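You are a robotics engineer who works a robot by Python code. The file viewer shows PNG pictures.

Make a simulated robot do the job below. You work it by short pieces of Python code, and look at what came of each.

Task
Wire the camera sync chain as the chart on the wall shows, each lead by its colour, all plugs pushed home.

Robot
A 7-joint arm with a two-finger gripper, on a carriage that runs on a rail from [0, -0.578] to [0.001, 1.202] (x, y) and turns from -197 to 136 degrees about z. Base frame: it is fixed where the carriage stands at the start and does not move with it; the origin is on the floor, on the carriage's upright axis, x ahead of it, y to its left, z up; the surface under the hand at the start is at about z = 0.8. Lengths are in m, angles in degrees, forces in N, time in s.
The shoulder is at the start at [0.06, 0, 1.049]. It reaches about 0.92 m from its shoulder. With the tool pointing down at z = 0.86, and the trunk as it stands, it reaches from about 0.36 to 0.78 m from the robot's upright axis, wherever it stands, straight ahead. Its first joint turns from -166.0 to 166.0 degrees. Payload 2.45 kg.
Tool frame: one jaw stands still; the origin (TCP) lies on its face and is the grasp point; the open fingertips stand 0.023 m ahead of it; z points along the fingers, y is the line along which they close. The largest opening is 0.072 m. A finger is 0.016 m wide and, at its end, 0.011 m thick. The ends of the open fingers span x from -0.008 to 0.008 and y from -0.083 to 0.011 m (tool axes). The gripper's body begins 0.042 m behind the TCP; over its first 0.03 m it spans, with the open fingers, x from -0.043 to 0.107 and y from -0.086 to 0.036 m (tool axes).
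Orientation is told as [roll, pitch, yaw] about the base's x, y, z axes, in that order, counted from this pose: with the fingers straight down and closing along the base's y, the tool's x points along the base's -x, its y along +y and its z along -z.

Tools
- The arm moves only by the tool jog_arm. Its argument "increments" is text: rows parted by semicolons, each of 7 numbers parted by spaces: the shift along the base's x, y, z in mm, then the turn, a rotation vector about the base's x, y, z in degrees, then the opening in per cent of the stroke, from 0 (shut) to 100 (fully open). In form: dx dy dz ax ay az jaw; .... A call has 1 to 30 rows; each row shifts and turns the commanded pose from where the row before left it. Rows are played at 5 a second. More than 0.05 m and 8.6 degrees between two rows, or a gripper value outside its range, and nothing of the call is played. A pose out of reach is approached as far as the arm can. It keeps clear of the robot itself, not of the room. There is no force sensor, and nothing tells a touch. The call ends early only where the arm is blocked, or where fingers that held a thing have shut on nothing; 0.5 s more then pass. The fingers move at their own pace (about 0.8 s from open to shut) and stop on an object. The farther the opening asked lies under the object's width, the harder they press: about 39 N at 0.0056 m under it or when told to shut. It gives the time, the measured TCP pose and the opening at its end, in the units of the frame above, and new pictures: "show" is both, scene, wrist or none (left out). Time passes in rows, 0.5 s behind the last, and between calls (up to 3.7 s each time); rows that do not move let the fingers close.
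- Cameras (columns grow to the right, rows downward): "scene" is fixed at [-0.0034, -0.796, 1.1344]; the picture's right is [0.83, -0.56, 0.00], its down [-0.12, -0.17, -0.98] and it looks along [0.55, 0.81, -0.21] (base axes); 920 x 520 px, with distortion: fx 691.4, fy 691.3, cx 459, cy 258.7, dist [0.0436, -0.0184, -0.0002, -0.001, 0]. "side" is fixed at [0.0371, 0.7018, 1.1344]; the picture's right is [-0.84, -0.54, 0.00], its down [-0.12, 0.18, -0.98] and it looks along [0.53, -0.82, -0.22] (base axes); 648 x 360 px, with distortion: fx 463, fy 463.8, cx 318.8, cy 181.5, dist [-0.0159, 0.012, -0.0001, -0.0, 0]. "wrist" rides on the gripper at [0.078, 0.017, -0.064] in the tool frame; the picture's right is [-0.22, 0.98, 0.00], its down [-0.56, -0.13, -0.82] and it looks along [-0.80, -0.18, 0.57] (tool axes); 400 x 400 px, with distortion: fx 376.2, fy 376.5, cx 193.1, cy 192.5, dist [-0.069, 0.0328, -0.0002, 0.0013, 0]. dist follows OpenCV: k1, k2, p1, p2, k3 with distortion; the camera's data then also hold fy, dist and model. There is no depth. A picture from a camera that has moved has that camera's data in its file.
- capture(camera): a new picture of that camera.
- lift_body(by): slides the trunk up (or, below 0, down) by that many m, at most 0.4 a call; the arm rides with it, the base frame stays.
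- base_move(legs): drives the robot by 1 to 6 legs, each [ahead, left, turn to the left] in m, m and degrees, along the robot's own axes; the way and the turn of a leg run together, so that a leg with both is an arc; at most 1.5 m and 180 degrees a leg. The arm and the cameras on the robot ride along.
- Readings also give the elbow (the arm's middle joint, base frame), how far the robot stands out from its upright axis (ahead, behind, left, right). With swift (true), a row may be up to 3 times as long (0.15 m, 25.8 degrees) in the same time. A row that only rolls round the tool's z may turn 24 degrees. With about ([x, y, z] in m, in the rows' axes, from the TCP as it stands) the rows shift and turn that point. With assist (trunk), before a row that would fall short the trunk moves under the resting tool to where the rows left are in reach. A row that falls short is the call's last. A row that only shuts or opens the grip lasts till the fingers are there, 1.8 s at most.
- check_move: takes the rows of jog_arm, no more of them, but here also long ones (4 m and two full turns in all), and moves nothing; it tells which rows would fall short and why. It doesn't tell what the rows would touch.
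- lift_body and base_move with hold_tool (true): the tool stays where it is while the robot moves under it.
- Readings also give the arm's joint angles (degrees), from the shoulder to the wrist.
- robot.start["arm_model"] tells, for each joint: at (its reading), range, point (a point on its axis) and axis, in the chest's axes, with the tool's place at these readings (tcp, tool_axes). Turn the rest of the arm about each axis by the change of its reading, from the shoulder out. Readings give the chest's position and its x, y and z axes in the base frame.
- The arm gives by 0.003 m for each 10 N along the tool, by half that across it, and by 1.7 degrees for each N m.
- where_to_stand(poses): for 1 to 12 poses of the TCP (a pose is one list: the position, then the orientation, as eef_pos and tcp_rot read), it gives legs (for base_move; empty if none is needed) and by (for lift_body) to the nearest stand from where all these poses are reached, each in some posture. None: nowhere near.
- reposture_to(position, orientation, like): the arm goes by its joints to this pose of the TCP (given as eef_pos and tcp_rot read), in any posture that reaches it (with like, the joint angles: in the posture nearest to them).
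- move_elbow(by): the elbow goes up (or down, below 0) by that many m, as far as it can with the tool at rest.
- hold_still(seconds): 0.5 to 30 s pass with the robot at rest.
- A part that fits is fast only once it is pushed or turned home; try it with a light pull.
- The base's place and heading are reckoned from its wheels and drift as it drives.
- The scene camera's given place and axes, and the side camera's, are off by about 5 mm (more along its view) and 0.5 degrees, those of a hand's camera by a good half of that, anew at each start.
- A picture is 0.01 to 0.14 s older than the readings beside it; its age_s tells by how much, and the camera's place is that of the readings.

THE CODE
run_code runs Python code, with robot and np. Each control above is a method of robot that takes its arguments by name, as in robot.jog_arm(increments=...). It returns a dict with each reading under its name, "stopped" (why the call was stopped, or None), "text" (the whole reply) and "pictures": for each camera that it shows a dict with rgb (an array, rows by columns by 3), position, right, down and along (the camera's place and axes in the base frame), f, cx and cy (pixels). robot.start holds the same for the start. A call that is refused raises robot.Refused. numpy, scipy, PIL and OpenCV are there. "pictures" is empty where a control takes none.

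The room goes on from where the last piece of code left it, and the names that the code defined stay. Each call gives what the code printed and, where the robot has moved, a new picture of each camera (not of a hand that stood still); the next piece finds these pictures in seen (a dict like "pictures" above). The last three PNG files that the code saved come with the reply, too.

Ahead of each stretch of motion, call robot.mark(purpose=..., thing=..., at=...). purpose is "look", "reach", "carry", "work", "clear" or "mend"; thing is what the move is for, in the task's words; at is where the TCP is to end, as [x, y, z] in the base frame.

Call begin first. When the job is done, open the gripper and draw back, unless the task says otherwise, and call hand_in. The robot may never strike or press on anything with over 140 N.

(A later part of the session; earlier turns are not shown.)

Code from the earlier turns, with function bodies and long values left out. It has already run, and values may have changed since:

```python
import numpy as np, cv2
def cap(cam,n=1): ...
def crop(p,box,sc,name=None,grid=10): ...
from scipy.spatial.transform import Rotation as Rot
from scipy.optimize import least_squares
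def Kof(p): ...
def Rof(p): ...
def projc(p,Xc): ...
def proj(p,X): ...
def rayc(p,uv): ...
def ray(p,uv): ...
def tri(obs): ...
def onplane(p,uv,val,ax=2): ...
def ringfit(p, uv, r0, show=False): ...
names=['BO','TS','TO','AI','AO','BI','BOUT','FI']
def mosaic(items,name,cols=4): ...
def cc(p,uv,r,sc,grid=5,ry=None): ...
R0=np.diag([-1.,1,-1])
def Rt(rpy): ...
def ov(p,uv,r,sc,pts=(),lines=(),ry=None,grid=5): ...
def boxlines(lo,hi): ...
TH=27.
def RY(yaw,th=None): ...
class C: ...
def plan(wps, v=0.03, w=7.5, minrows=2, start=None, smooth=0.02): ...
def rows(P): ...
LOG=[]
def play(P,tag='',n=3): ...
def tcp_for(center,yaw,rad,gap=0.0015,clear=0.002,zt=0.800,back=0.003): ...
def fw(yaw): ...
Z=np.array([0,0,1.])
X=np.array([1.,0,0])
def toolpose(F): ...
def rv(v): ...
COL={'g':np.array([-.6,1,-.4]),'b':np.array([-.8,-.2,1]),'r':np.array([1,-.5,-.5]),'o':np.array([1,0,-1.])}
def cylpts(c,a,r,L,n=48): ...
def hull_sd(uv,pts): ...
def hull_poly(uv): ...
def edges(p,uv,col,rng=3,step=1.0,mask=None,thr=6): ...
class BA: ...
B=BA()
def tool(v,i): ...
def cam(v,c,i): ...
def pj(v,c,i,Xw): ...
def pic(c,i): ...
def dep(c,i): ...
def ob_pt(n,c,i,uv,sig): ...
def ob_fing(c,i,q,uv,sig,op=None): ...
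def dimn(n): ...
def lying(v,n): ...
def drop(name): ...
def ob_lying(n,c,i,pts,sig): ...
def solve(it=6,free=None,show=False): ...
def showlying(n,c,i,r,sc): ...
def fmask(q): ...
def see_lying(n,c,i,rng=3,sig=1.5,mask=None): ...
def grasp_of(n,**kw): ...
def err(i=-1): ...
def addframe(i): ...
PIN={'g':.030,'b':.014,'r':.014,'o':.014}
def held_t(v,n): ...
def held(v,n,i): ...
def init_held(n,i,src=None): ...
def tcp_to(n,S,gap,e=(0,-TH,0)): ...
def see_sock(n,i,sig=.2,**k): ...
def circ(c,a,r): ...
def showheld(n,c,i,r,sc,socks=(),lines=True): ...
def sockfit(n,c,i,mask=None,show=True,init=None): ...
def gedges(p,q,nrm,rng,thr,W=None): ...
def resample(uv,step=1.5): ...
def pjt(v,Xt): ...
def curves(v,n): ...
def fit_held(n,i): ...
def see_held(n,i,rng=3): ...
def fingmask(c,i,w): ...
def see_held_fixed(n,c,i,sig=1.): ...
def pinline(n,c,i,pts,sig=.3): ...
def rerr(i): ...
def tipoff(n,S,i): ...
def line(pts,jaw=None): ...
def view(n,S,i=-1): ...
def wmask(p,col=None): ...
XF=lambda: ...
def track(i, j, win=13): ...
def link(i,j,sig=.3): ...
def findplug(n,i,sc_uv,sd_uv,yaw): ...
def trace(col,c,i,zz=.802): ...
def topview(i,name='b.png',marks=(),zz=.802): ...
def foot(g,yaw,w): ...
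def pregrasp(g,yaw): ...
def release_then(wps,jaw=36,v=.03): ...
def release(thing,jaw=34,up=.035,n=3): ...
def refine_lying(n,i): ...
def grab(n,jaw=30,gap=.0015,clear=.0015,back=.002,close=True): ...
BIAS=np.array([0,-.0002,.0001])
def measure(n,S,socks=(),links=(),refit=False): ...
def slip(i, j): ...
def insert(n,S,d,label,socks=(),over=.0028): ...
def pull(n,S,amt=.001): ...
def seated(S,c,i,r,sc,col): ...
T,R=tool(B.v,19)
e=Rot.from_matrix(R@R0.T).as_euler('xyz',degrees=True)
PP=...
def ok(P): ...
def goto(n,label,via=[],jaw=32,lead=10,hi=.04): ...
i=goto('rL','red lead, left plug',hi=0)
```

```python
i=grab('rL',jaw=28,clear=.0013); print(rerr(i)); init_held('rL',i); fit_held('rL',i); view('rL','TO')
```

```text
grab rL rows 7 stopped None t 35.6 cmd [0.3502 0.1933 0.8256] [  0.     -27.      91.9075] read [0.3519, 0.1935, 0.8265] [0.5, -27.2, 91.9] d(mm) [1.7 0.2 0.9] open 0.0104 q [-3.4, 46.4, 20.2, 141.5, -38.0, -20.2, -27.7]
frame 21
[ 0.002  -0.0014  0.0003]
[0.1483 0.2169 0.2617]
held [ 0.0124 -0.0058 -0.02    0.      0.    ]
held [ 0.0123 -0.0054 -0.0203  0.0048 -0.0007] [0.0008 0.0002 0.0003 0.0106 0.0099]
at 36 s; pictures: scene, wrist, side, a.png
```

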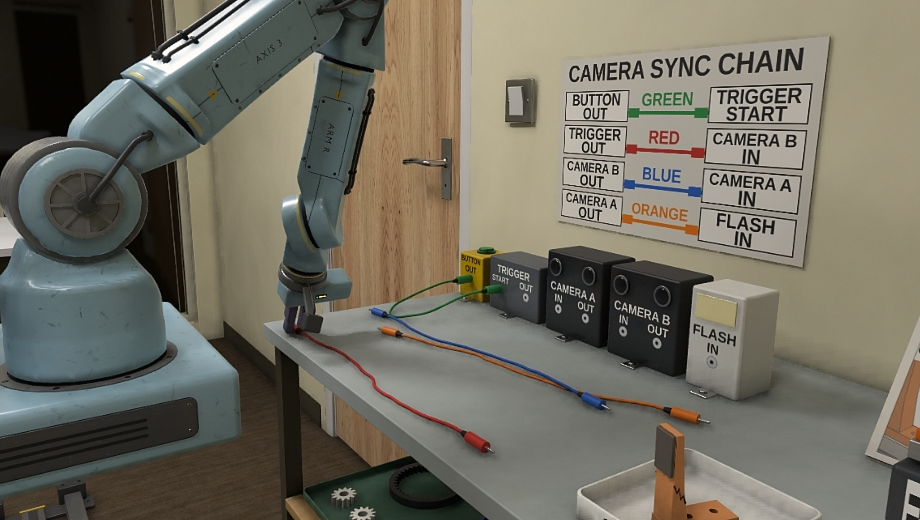

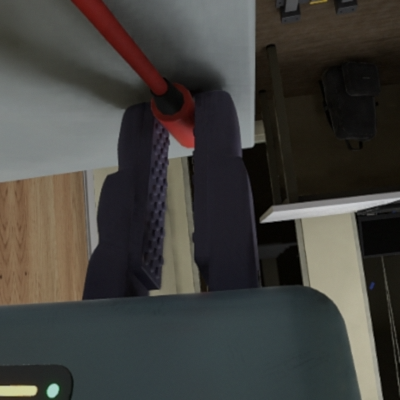

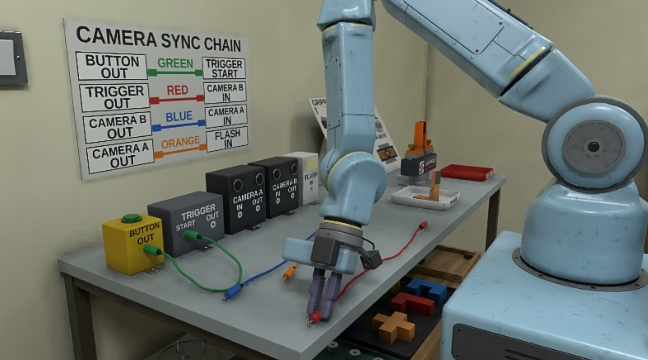

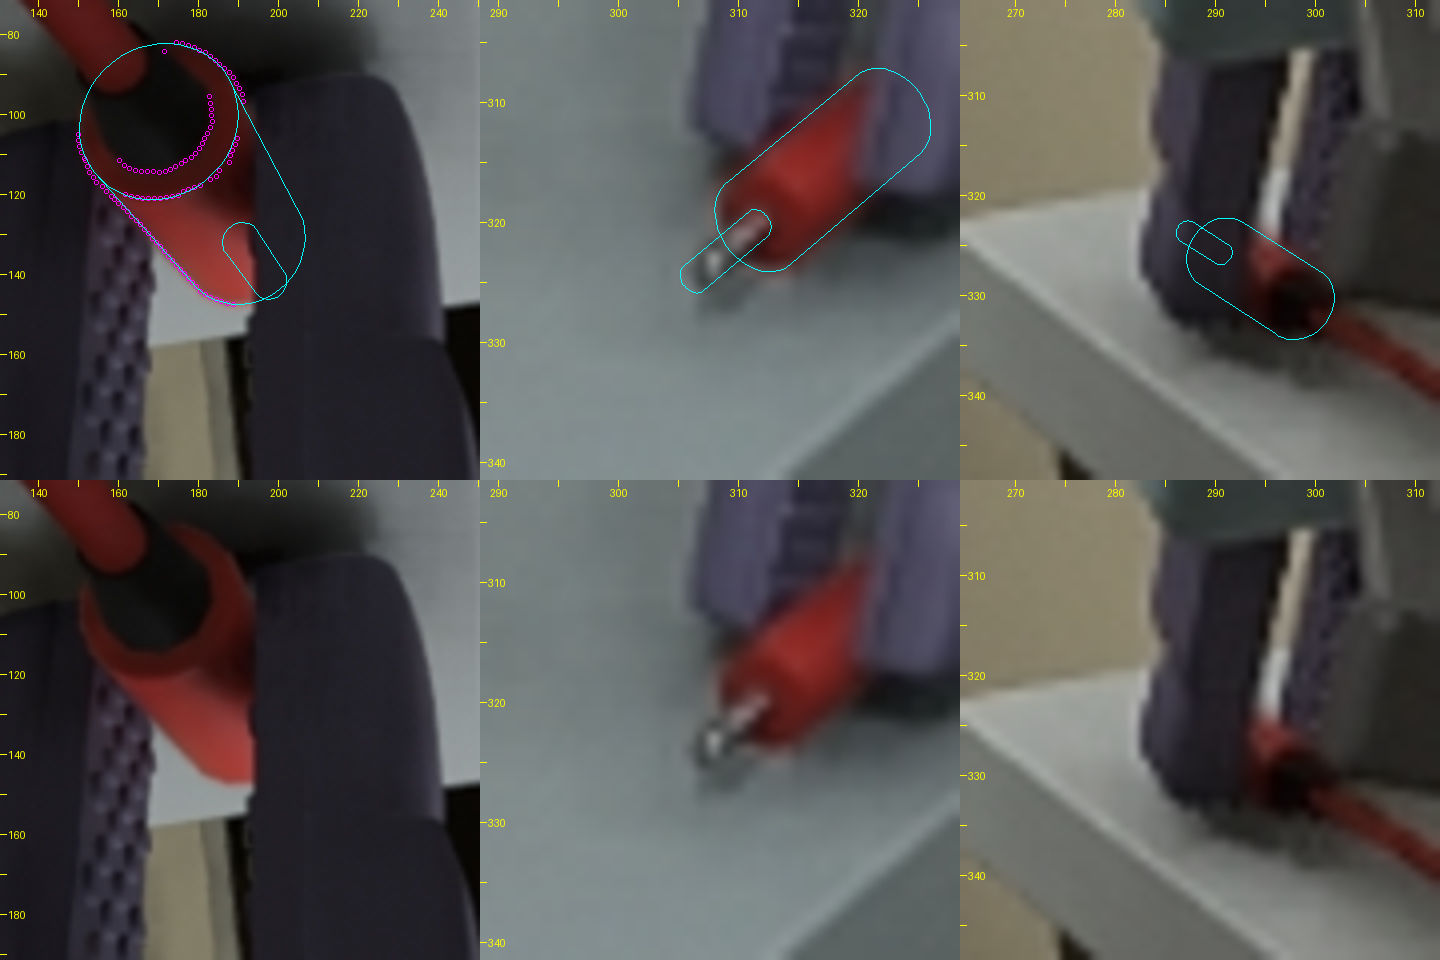

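```python
see_held_fixed('rL','side',21); solve(2)
C.e=Rot.from_matrix(rv(np.radians([.12,.22,.24]))@Rt(C.e)@R0.T).as_euler('xyz',degrees=True); C.p=C.p+np.array([.001,-.0005,0]); print(C.e)
t=tcp_to('rL','TO',.0045)-np.array([-.0002,.0005,.0002]); print(t)
P=plan([(C.p+np.array([.012,0,.03]),(0,-TH,89),0),(np.array([.50,.105,.905]),(0,-TH,46),0),(np.array([.615,t[1],.872]),(0,-TH,6),0),(t-X*.012,(0,-TH,0),0),(t,(0,-TH,0),0)],v=.022,smooth=.012)
assert ok(P)
robot.mark(purpose='carry',thing='red lead plug to TRIGGER OUT',at=t.tolist())
F=play(P,'pre TO',4); d=measure('rL','TO',['AI'],[14,16],refit=True); slip(21,22)
```

```text
[  0.2423 -27.1275  92.0373]
[0.6576 0.0656 0.859 ]
pre TO rows 19 stopped None t 39.9 cmd [0.6576 0.0656 0.859 ] [  0. -27.   0.] read [0.6583, 0.0668, 0.8588] [0.1, -26.9, 0.1] d(mm) [ 0.7  1.2 -0.2] open 0.0104 q [-10.6, 49.1, -4.7, 102.3, -1.3, 2.2, 8.4]
frame 22
AI wrist 22 fit [ 22.2042 171.7011   2.4233   0.9705   7.2948] shift [ 0.6818 -1.8316] rms 4.2
link 14 22 19 rms px 0.09
link 16 22 13 rms px 0.09
held [ 0.0119 -0.0054 -0.0203  0.0026  0.0028] [0.0005 0.0001 0.0002 0.0098 0.0092]
err [ 0.76  1.37 -0.14] [0.02 0.11 0.26]
tip-socket mm [-3.42  0.91 -0.6 ] sd [0.68 0.41 0.42] axis yaw,pitch [0.39 0.  ]
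slip px [0.13 0.17] scale -0.193
at 40 s; pictures: scene, wrist, side, a.png
```

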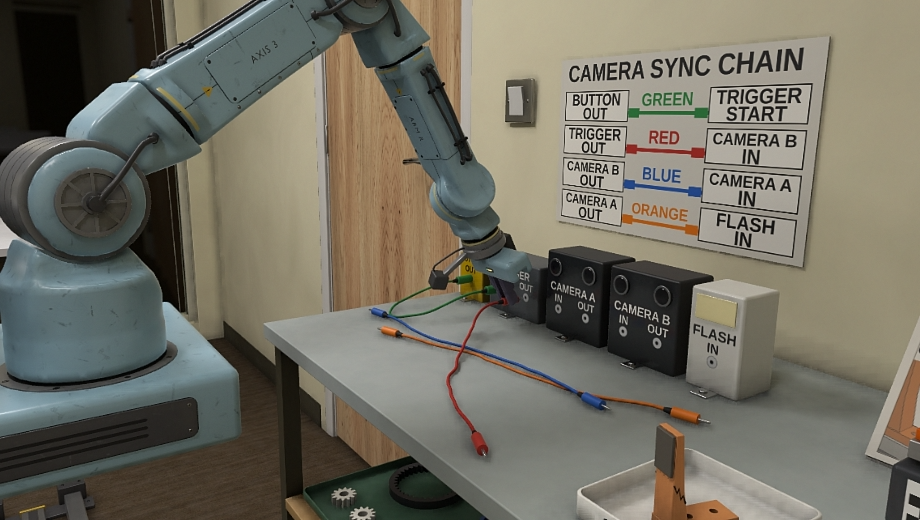

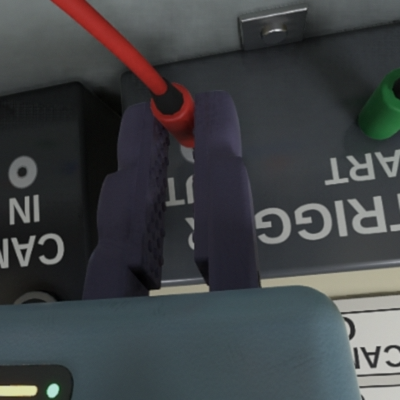

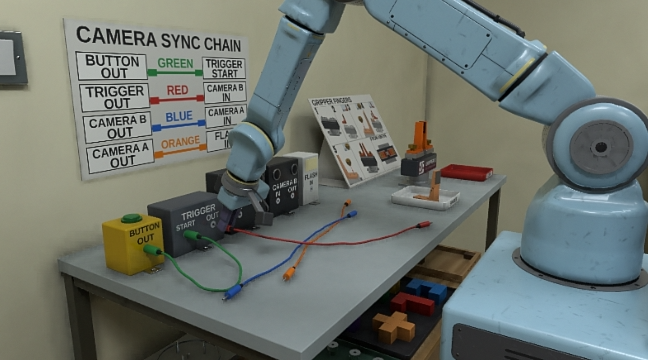

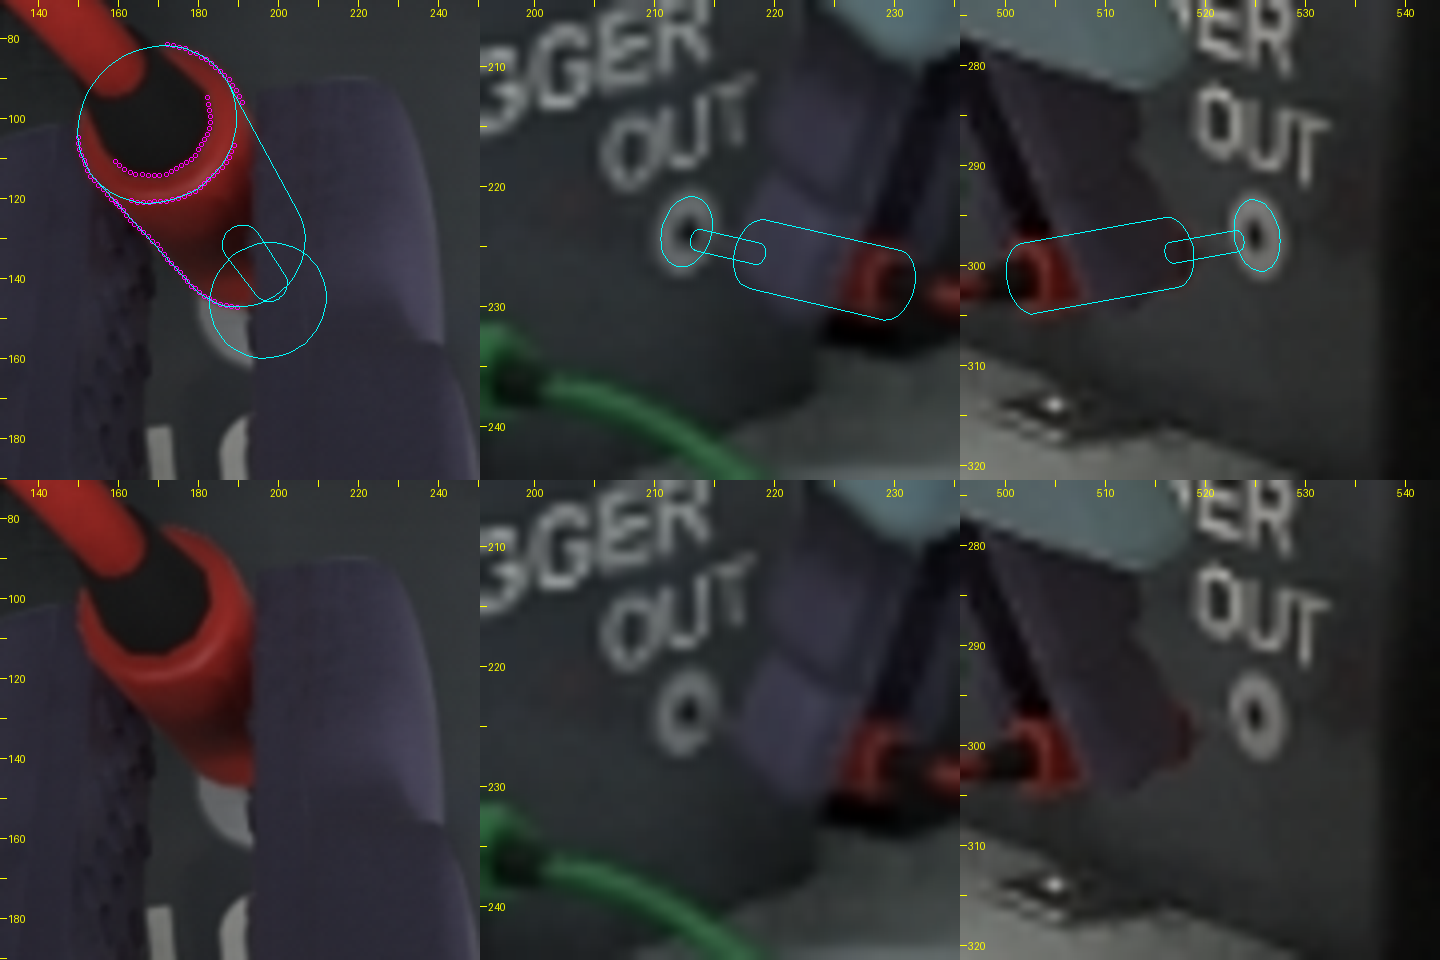

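```python
def slip(i,j,n=None):
    n=n or C.n; full,rear,boot=curves(B.v,n); q,nr=resample(boot); ang=np.degrees(np.arctan2(nr[:,1],nr[:,0])); m=(ang>-30)&(ang<140); out=[]
    for k in(i,j):
        e=gedges(LOG[k]['wrist'],q[m],nr[m],4,2,COL[n[0]])
        out.append(least_squares(lambda s_:hull_sd(boot+s_,e),[1.,1.],loss='soft_l1').x if len(e)>5 else np.array([9.,9.])*(k==j))
    print('slip px',(out[1]-out[0]).round(2)); return np.linalg.norm(out[1]-out[0])
def insert(n,S,d,label,socks=(),over=.0028):
    C.n=n; i0=len(LOG)-1; b=C.p-(d-BIAS); L=PIN[n[0]]
    robot.mark(purpose='work',thing=label,at=(b+X*L).tolist())
    play(line([b+X*(d[0]+.001),b+X*min(d[0]+.002,-.0003),b+X*.0015,b+X*.004]),'in '+S,4); d1=measure(n,S,socks,[i0]); sl=slip(i0,i0+1)
    if abs(d1[0]-.004)>.001 or sl>1.2: print('NOT FREE'); return False
    play(line([b+X*q for q in [.008,.0115,.014,L+over,L+over]]),'home '+S,4); d2=measure(n,S,(),[i0,i0+1]); sl=slip(i0,i0+2)
    return abs(d2[0]-L)<.0013 and sl<3
good=insert('rL','TO',d,'push red plug home in TRIGGER OUT',['AI']); print(good)
```

```text
in TO rows 4 stopped None t 41.0 cmd [0.665  0.0644 0.8597] [  0. -27.   0.] read [0.6658, 0.066, 0.8602] [0.2, -26.8, 0.2] d(mm) [0.8 1.6 0.5] open 0.0104 q [-10.1, 49.6, -4.4, 100.8, -1.8, 3.6, 7.8]
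frame 23
AI wrist 23 fit [ 14.7279 167.1144   2.4368   1.0311   7.3076] shift [-3.2283  2.0552] rms 4.2
link 22 23 54 rms px 0.07
err [-0.06  1.28  0.01] [0.03 0.32 0.26]
tip-socket mm [ 3.13 -0.2   0.08] sd [0.68 0.41 0.42] axis yaw,pitch [ 0.38 -0.2 ]
slip px [ 0.04 -0.03]
home TO rows 5 stopped None t 42.2 cmd [0.6778 0.0644 0.8597] [  0. -27.   0.] read [0.6748, 0.066, 0.8606] [0.2, -26.5, 0.2] d(mm) [-3.   1.6  0.9] open 0.0104 q [-9.7, 50.5, -4.1, 98.2, -2.4, 5.9, 7.1]
frame 24
link 22 24 44 rms px 0.08
link 23 24 48 rms px 0.07
err [-3.2   1.27  0.13] [0.07 0.56 0.22]
tip-socket mm [12.72 -0.17  0.04] sd [0.67 0.41 0.42] axis yaw,pitch [ 0.32 -0.46]
slip px [ 0.08 -0.02]
True
at 42 s; pictures: scene, wrist, side, a.png
```

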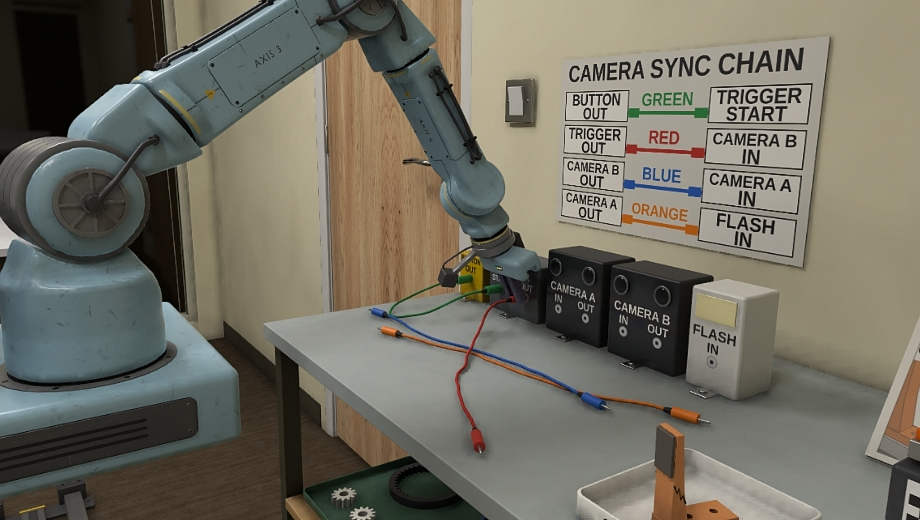

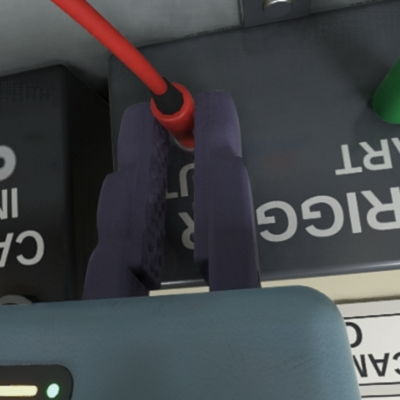

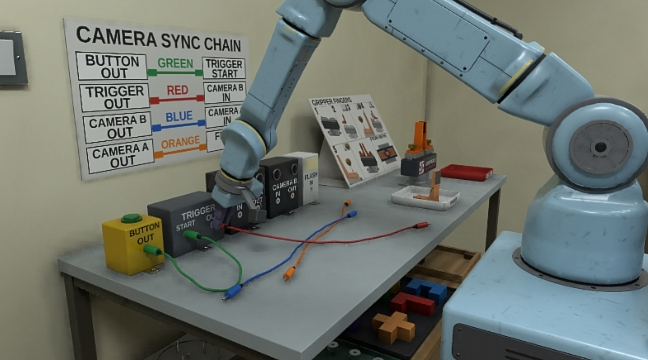

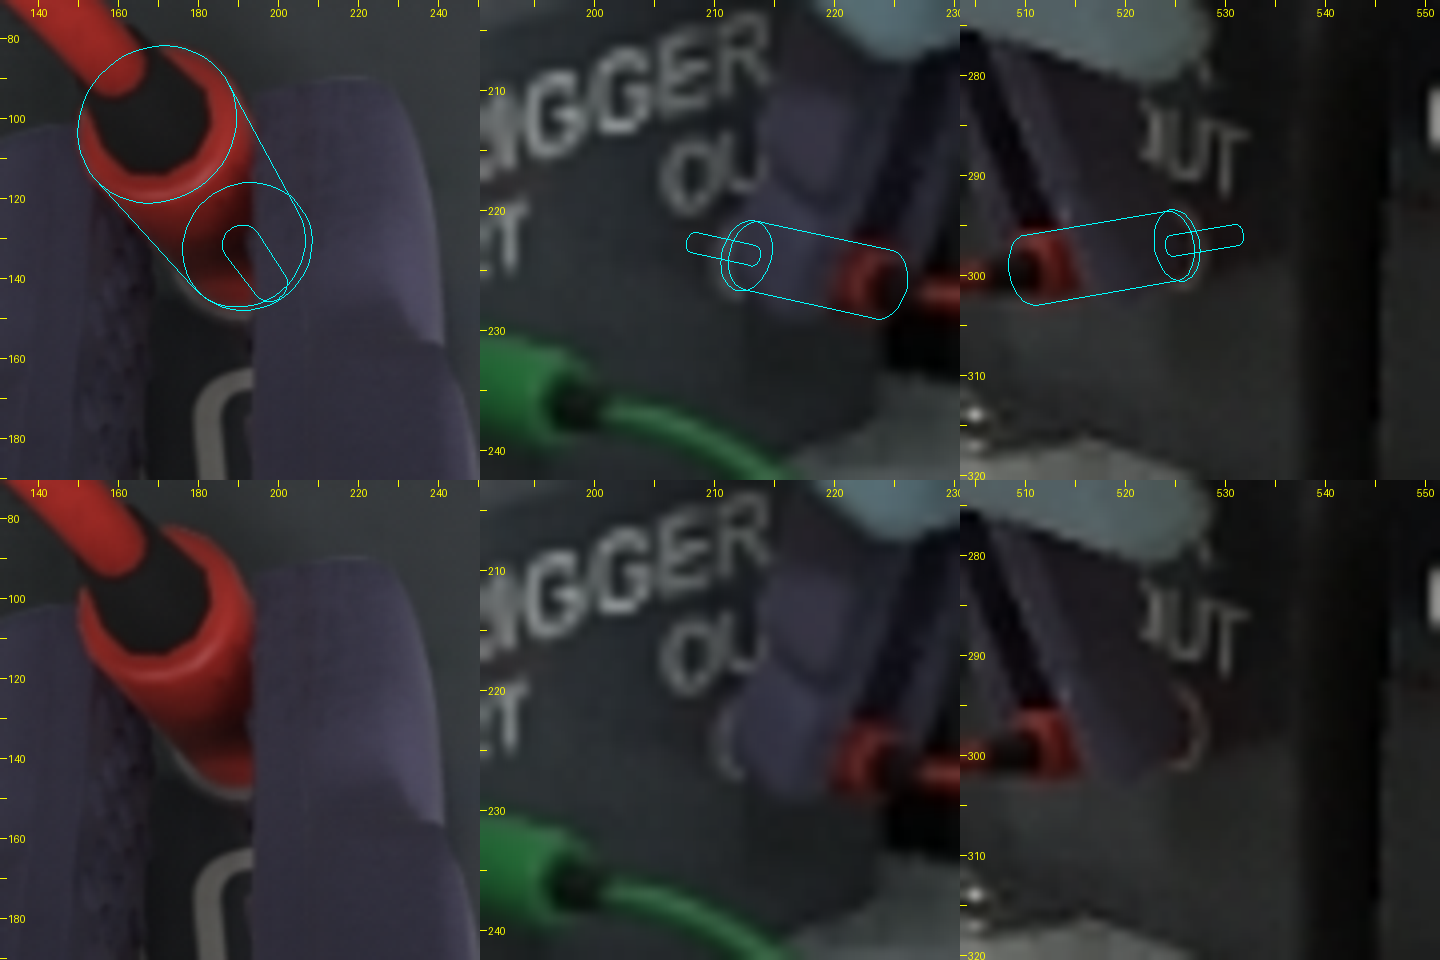

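```python
pull('rL','TO',.0012); i=len(LOG)-1
findplug('rR2',i,(478,440),(422,225),-115)
mosaic([showlying('rR2','scene',i,40,8),showlying('rR2','side',i,32,10)],'c.png')
g,yaw=grasp_of('rR2'); topview(i,marks=foot(g,yaw,.022))
```

```text
pull TO rows 3 stopped None t 42.8 cmd [0.6734 0.0644 0.8597] [  0. -27.   0.] read [0.6748, 0.0659, 0.8604] [0.2, -26.8, 0.2] d(mm) [1.4 1.5 0.7] open 0.0104 q [-9.7, 50.3, -4.0, 98.7, -2.3, 5.1, 7.2]
frame 25
link 24 25 52 rms px 0.03
tip-socket mm [12.74 -0.17  0.04] sd [0.67 0.41 0.42] axis yaw,pitch [ 0.32 -0.44]
tip-socket mm [12.83 -0.16  0.08] sd [0.68 0.41 0.42] axis yaw,pitch [ 0.49 -0.08]
moved back mm -0.09 err [ 1.2184  1.1973 -0.0499]
(array([ 0.3768, -0.2611,  0.8059]), [array([-0.36,  0.54]), array([-0.17, -0.24])])
rR2 [ 0.3772 -0.2602] -117.95334117614836 [0.0003 0.0004 0.0147]
at 43 s; pictures: scene, wrist, side, a.png, c.png, b.png
```

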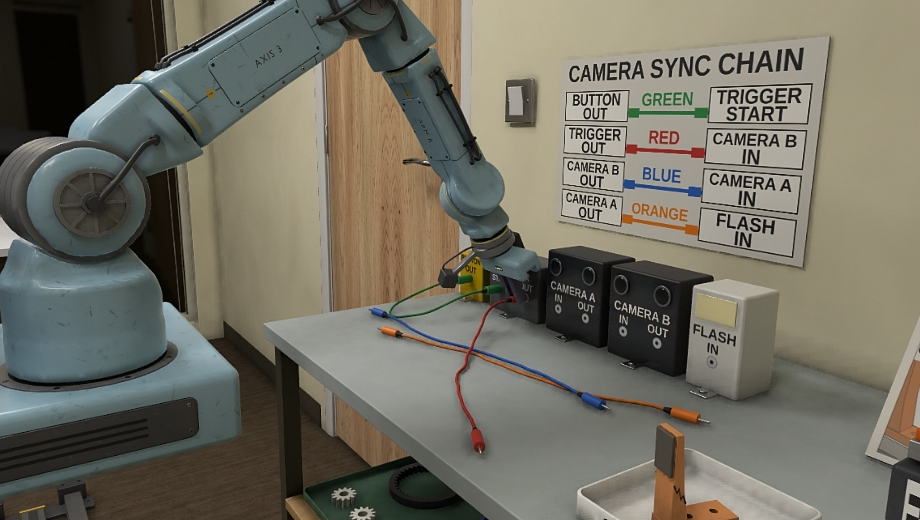

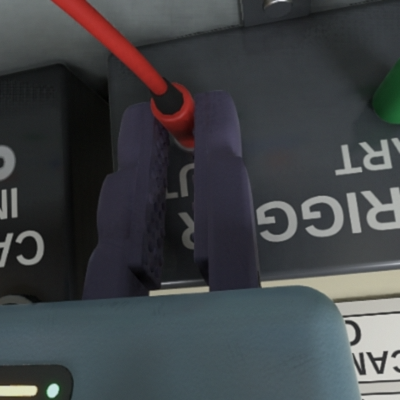

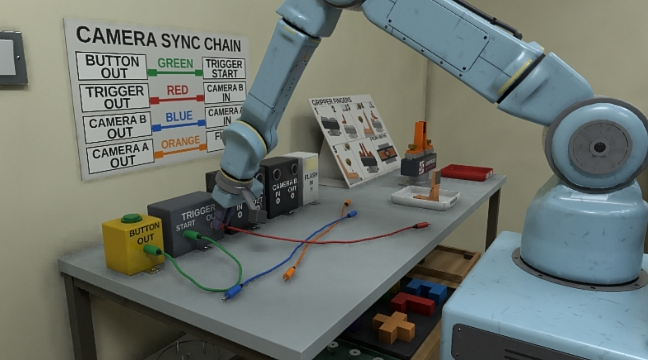

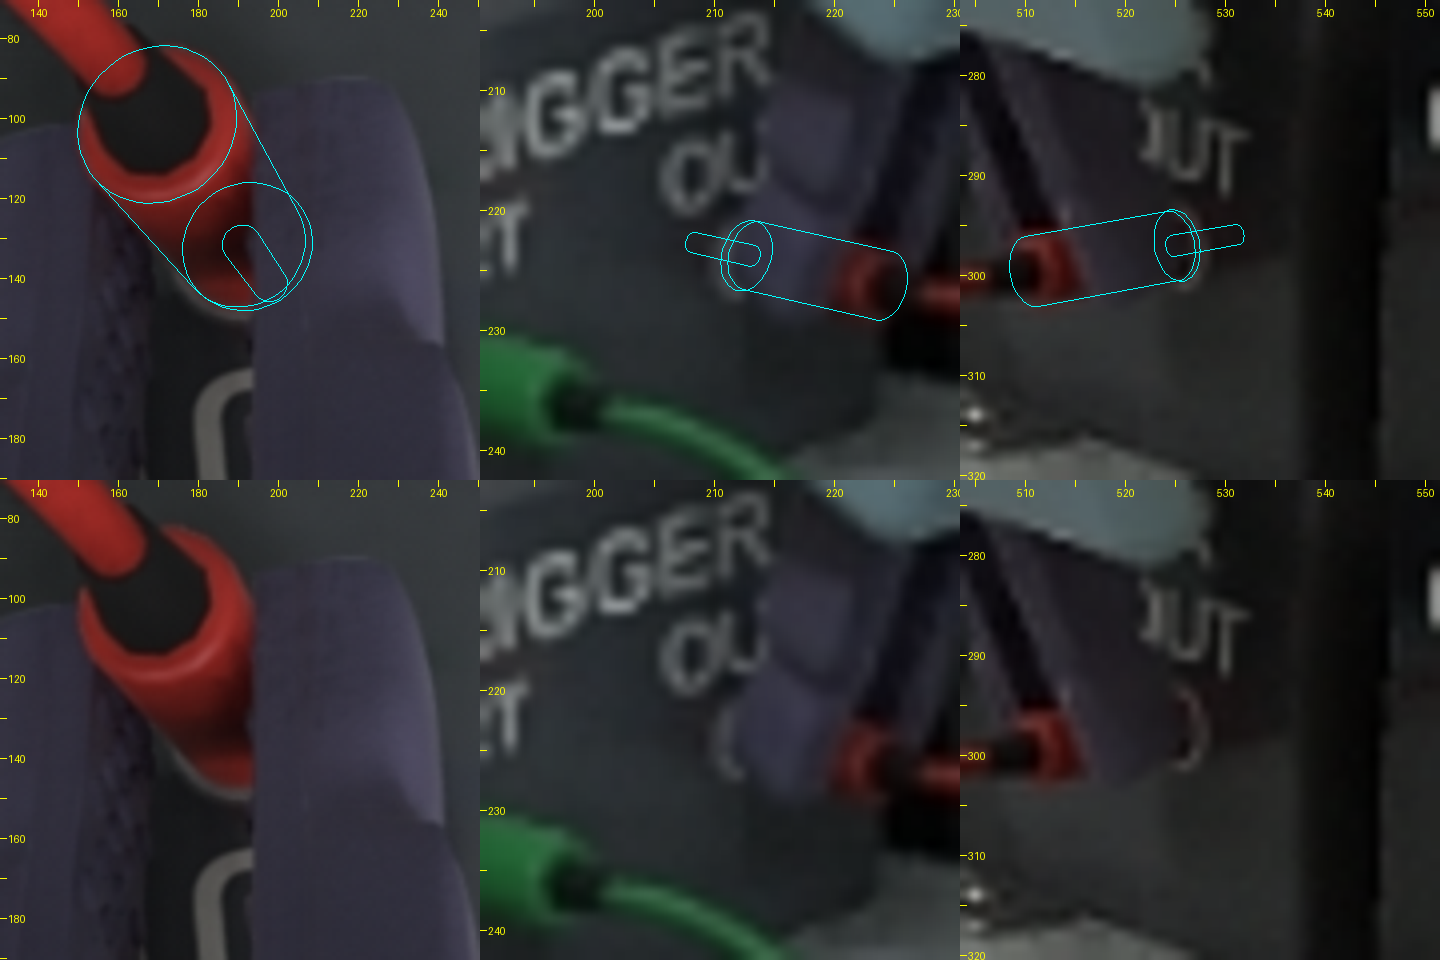

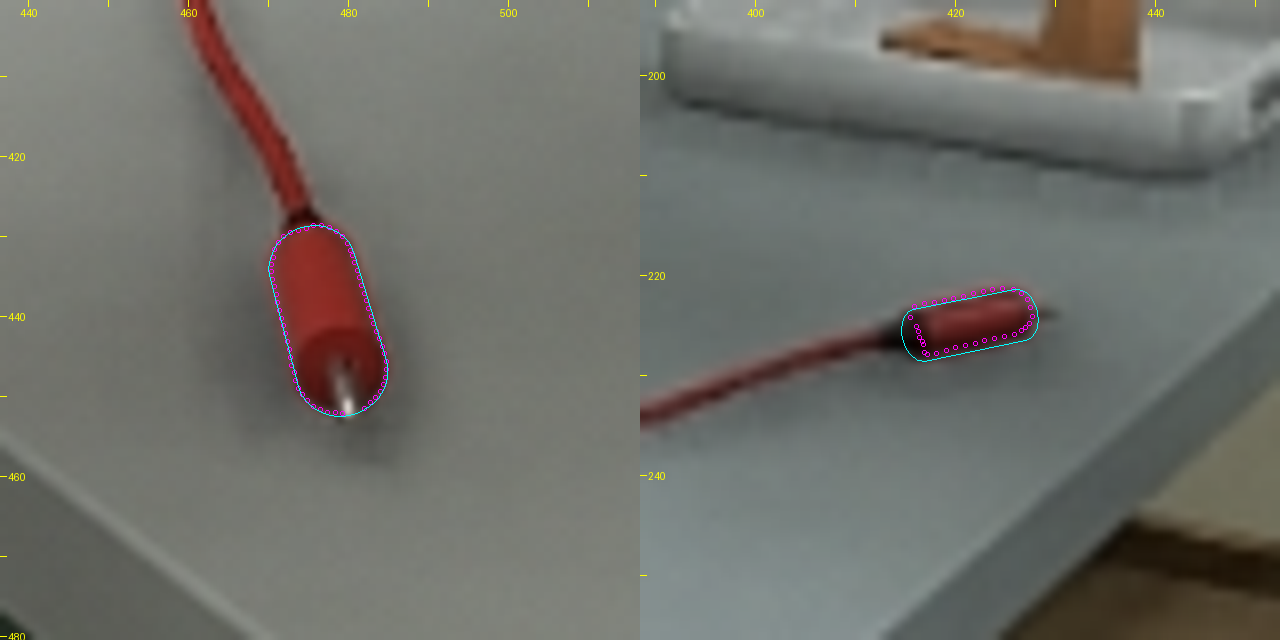

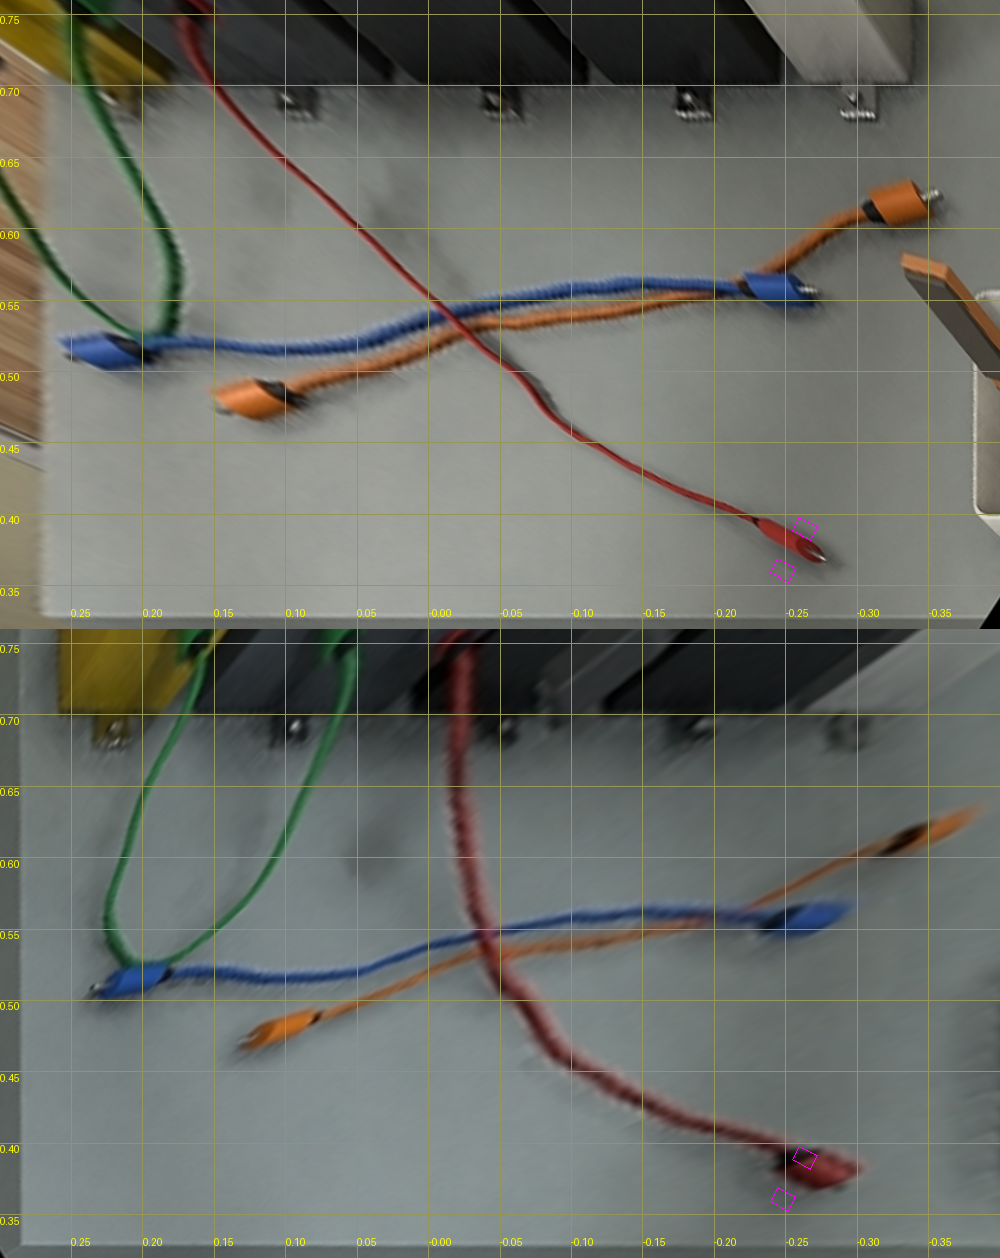

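```python
F=release('red lead plug in TRIGGER OUT',jaw=32); err()
i=goto('rR2','red lead, free plug')
mosaic([showlying('rR2','wrist',i,60,4),seated('TO','side',i,20,12,'r'),seated('TO','scene',i-1,20,12,'r'),cc(LOG[i-1]['wrist'],(180,60),60,4,10)],'a.png',2)
```

```text
release rows 4 stopped None t 44.3 cmd [0.6575 0.0674 0.8909] [  0. -27.   0.] read [0.6604, 0.0685, 0.8911] [0.2, -26.8, -0.3] d(mm) [2.9 1.1 0.2] open 0.0237 q [-11.0, 45.5, -5.1, 102.4, -2.1, 6.4, 7.5]
frame 26
pre rR2 rows 18 stopped None t 48.4 cmd [ 0.403  -0.2398  0.8474] [   0.      -27.     -117.9533] read [0.4043, -0.2396, 0.848] [0.3, -27.1, -118.1] d(mm) [1.3 0.2 0.6] open 0.0237 q [-13.4, 57.1, -49.3, 123.7, 35.1, 22.7, 52.3]
frame 27
[0.001  0.0008 0.0005] [-0.0399 -0.1097  0.0825]
rR2 [ 0.3774 -0.2598] -118.48255901876186 [0.0003 0.0004 0.0075] err [0.0006 0.0005 0.0012]
at 48 s; pictures: scene, wrist, side, a.png
```

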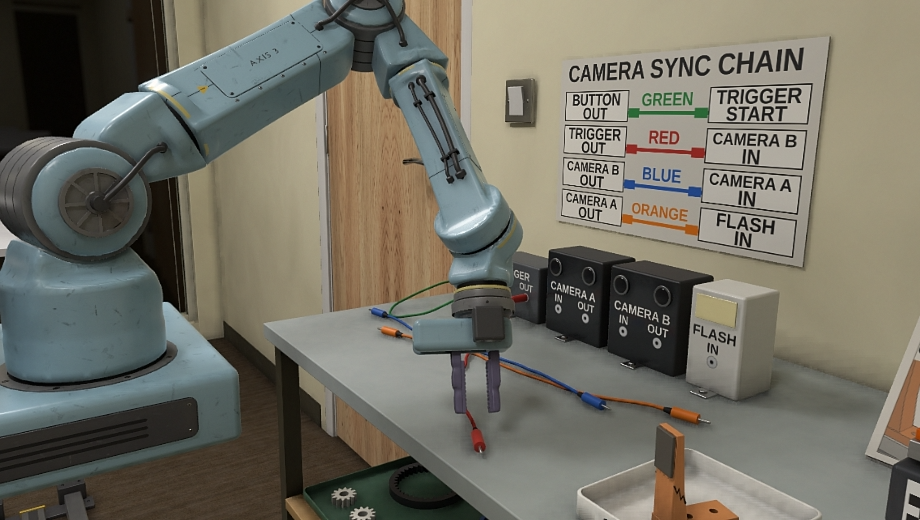

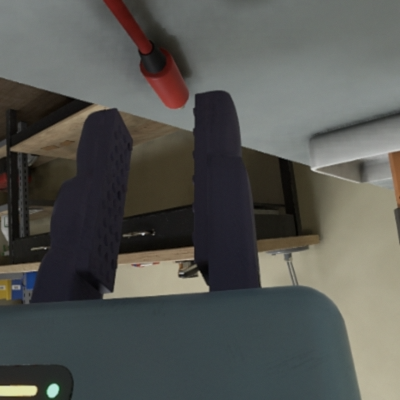

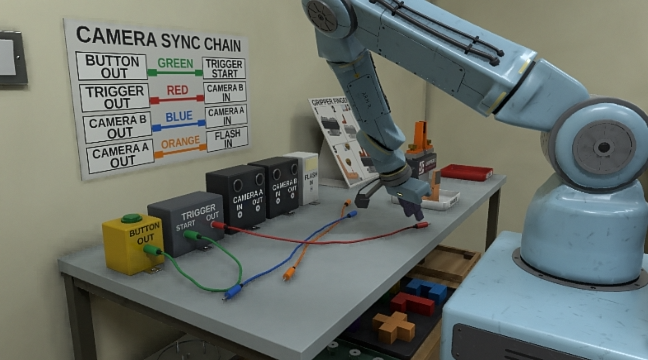

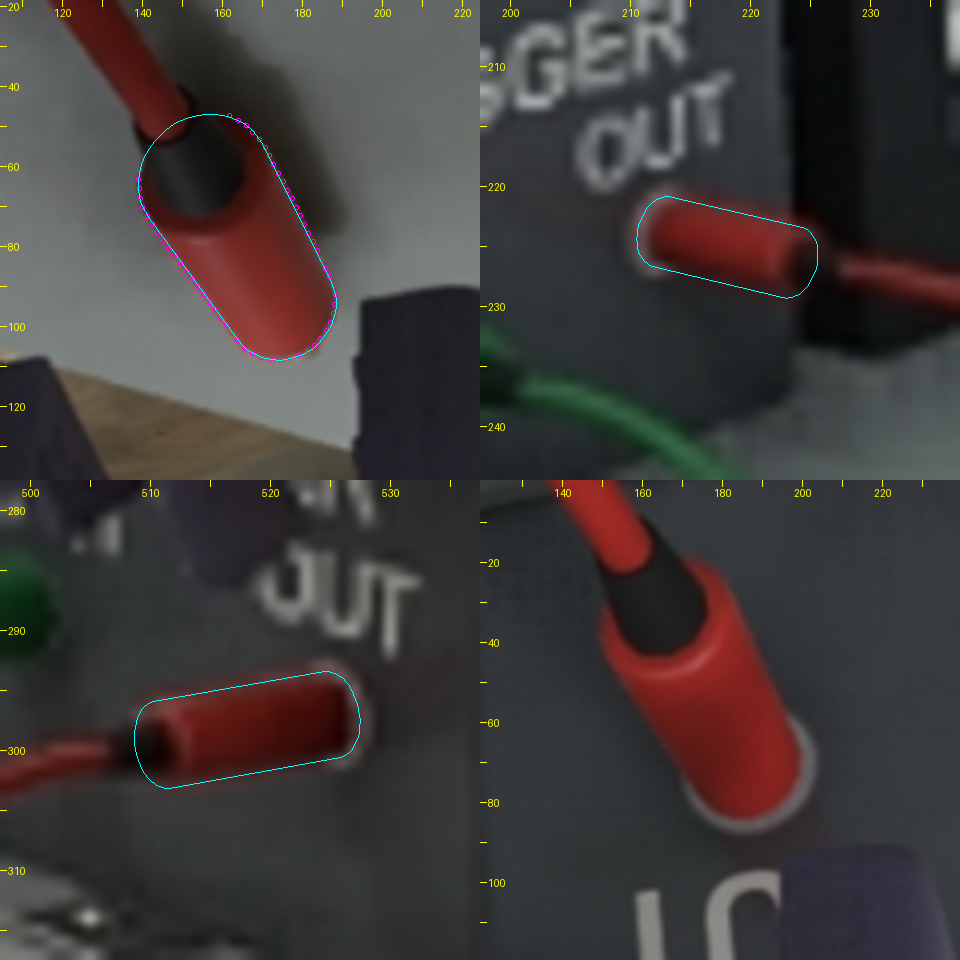

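```python
n='rR2';C.n=n
i=grab(n,jaw=28,clear=.0013); print(rerr(i)); init_held(n,i); fit_held(n,i); see_held_fixed(n,'scene',i); solve(2); print(B.v['H'+n])
assert .009<LOG[i]['r']['opening']<.012 and abs(B.v['H'+n][3])<.04
t=tcp_to(n,'BI',.0045)-np.array([.0005,.0,.0]); print(t)
P=plan([(C.p+np.array([.014,.014,.03]),(0,-TH,C.e[2]+6),0),(np.array([.51,-.19,.905]),(0,-TH,-52),0),(np.array([.615,t[1],.872]),(0,-TH,-6),0),(t-X*.012,(0,-TH,0),0),(t,(0,-TH,0),0)],v=.022,smooth=.012)
assert ok(P)
robot.mark(purpose='carry',thing='red lead plug to CAMERA B IN',at=t.tolist())
F=play(P,'pre BI',4); d=measure(n,'BI',['BOUT'],[11],refit=True); slip(i,i+1)
```

```text
grab rR2 rows 7 stopped None t 50.7 cmd [ 0.389  -0.2533  0.824 ] [   0.      -27.     -118.4826] read [0.3905, -0.2524, 0.8252] [0.2, -27.2, -118.5] d(mm) [1.5 0.9 1.2] open 0.0103 q [-8.3, 58.2, -44.9, 124.3, 38.6, 17.1, 51.3]
frame 28
[0.0014 0.0009 0.0015]
[ 0.0175 -0.0908  0.0235]
held [ 0.0127 -0.0058 -0.0196  0.      0.    ]
held [ 0.0121 -0.0057 -0.02    0.0052 -0.0062] [0.0008 0.0002 0.0003 0.0095 0.0091]
[ 0.0122 -0.0057 -0.0199  0.0074 -0.0038]
[ 0.6563 -0.1487  0.859 ]
pre BI rows 20 stopped None t 55.1 cmd [ 0.6563 -0.1487  0.859 ] [  0. -27.   0.] read [0.6566, -0.147, 0.8603] [0.4, -27.0, -0.2] d(mm) [0.3 1.7 1.3] open 0.0103 q [25.2, 51.0, 13.3, 98.9, -17.2, 6.2, -5.2]
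frame 29
BOUT wrist 29 fit [ 63.4853 164.6071   2.4089   1.0092   7.2582] shift [ 0.4645 -1.2152] rms 4.1
link 11 29 1 rms px 2.53
held [ 0.0122 -0.0056 -0.0201  0.0102 -0.0076] [0.0005 0.0001 0.0001 0.0091 0.0072]
err [0.21 1.24 1.43] [ 0.37  0.1  -0.06]
tip-socket mm [-5.34  1.29  1.3 ] sd [0.87 0.54 0.45] axis yaw,pitch [-0.4   0.52]
slip px [ 0.6  -0.41]
at 55 s; pictures: scene, wrist, side, a.png
```

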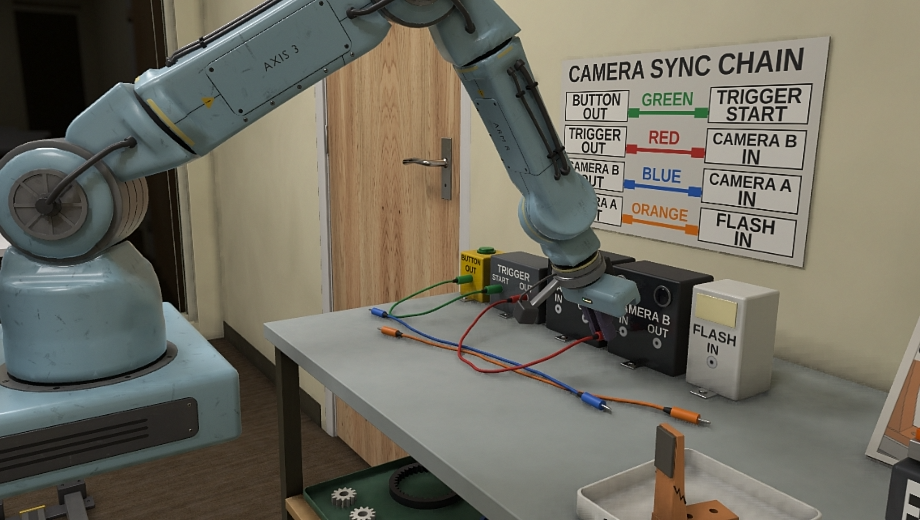

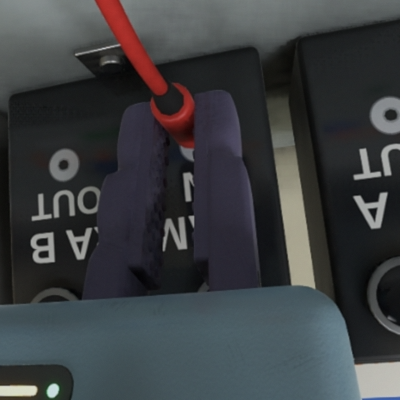

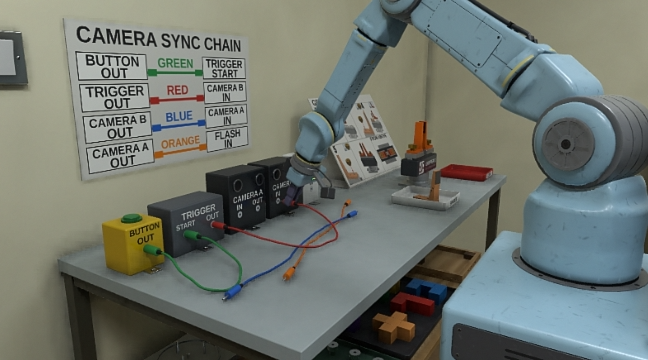

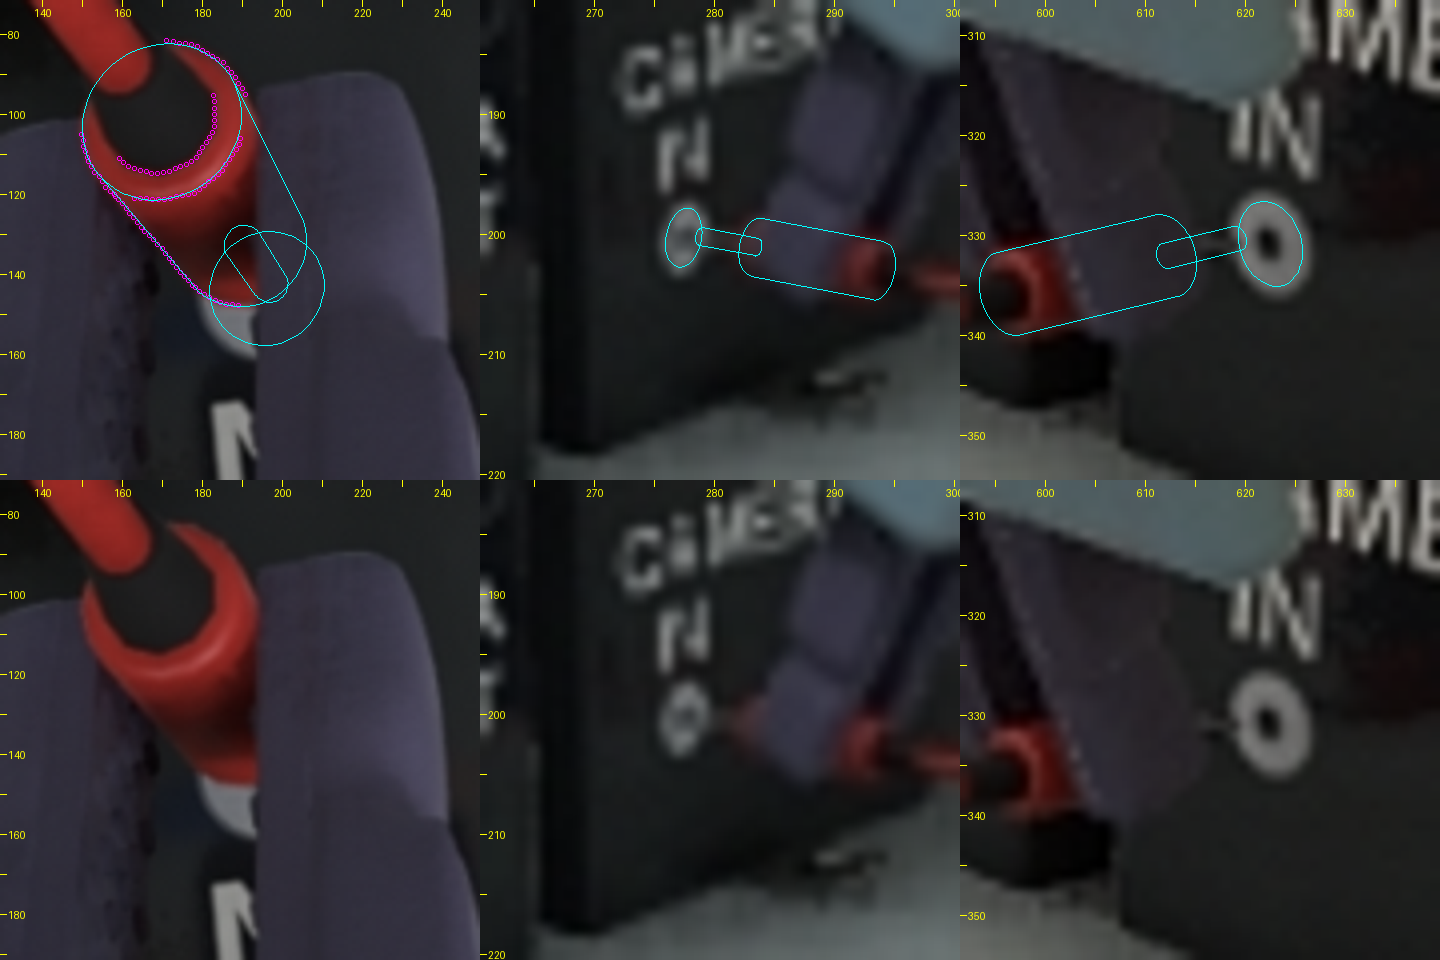

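```python
drop('L11/29')
B.add('rr',.0072,.00005)
def see_arc(n,S,i):
    ring=pj(B.v,'wrist',i,circ(B.v[S],X,.0072)); q,nr=resample(ring,1.); full=curves(B.v,n)[0]
    m=(q[:,0]<191)&(hull_sd(full,q)>2)&(q[:,1]>135); e=gedges(LOG[i]['wrist'],q[m],nr[m],2.5,3); drop(f'A{S}/{i}')
    if len(e)>4:
        f=lambda v:hull_sd(pj(v,'wrist',i,circ(v[S],X,v['rr'][0])),e)/.7
        print('arc',len(e),'res px',(f(B.v)*.7).round(1)[::3]); B.obs.append((f'A{S}/{i}',['wrist','F%d'%i,S,'rr'],f))
see_arc('rL','TO',22);see_arc('rL','TO',23);see_arc('gR2','TS',13);see_arc('gR2','TS',14)
see_sock('AO',29); solve(2); see_arc(n,'BI',29); solve(2)
print(B.v['rr'],[ (k,B.v[k]) for k in names]); d=tipoff(n,'BI',29); tipoff('rL','TO',24);tipoff('gR2','TS',16);tipoff('gL','BO',7); print(err(29),rerr(29))
```

```text
arc 21 res px [-0.1  0.1 -0.1 -0.4 -0.1 -0.2 -0.1]
arc 17 res px [ 0.  -0.4 -0.2 -0.2 -0.2 -0.1]
arc 20 res px [-0.2 -0.2 -0.2 -0.3 -0.3 -0.2 -0.2]
arc 13 res px [-0.2 -0.1 -0.1 -0.2 -0.3]
AO wrist 29 fit [390.3678 114.8847   2.4251   1.1972   7.3374] shift [1.9262 0.4236] rms 5.1
arc 19 res px [0.3 0.1 0.2 0.3 0.2 0.2 0.3]
[0.0072] [('BO', array([0.7027, 0.2208, 0.8393])), ('TS', array([0.7027, 0.1309, 0.8393])), ('TO', array([0.7026, 0.0608, 0.8393])), ('AI', array([ 0.7025, -0.0194,  0.8393])), ('AO', array([ 0.7024, -0.0793,  0.8393])), ('BI', array([ 0.7024, -0.1544,  0.8393])), ('BOUT', array([ 0.7024, -0.2145,  0.8393])), ('FI', array([ 0.7022, -0.2994,  0.8393]))]
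tip-socket mm [-4.6   0.95  0.92] sd [0.74 0.39 0.41] axis yaw,pitch [-0.49  0.49]
tip-socket mm [12.89 -0.25  0.  ] sd [0.66 0.4  0.41] axis yaw,pitch [ 0.3  -0.41]
tip-socket mm [28.79 -0.23  0.19] sd [0.73 0.5  0.42] axis yaw,pitch [-0.39  0.01]
tip-socket mm [29.94 -0.34  0.26] sd [0.63 0.49 0.34] axis yaw,pitch [-0.54  0.19]
[0.0004 0.001  0.0011] [ 0.2998  0.1064 -0.0673]
at 55 s; pictures: none, as the robot has not moved
```

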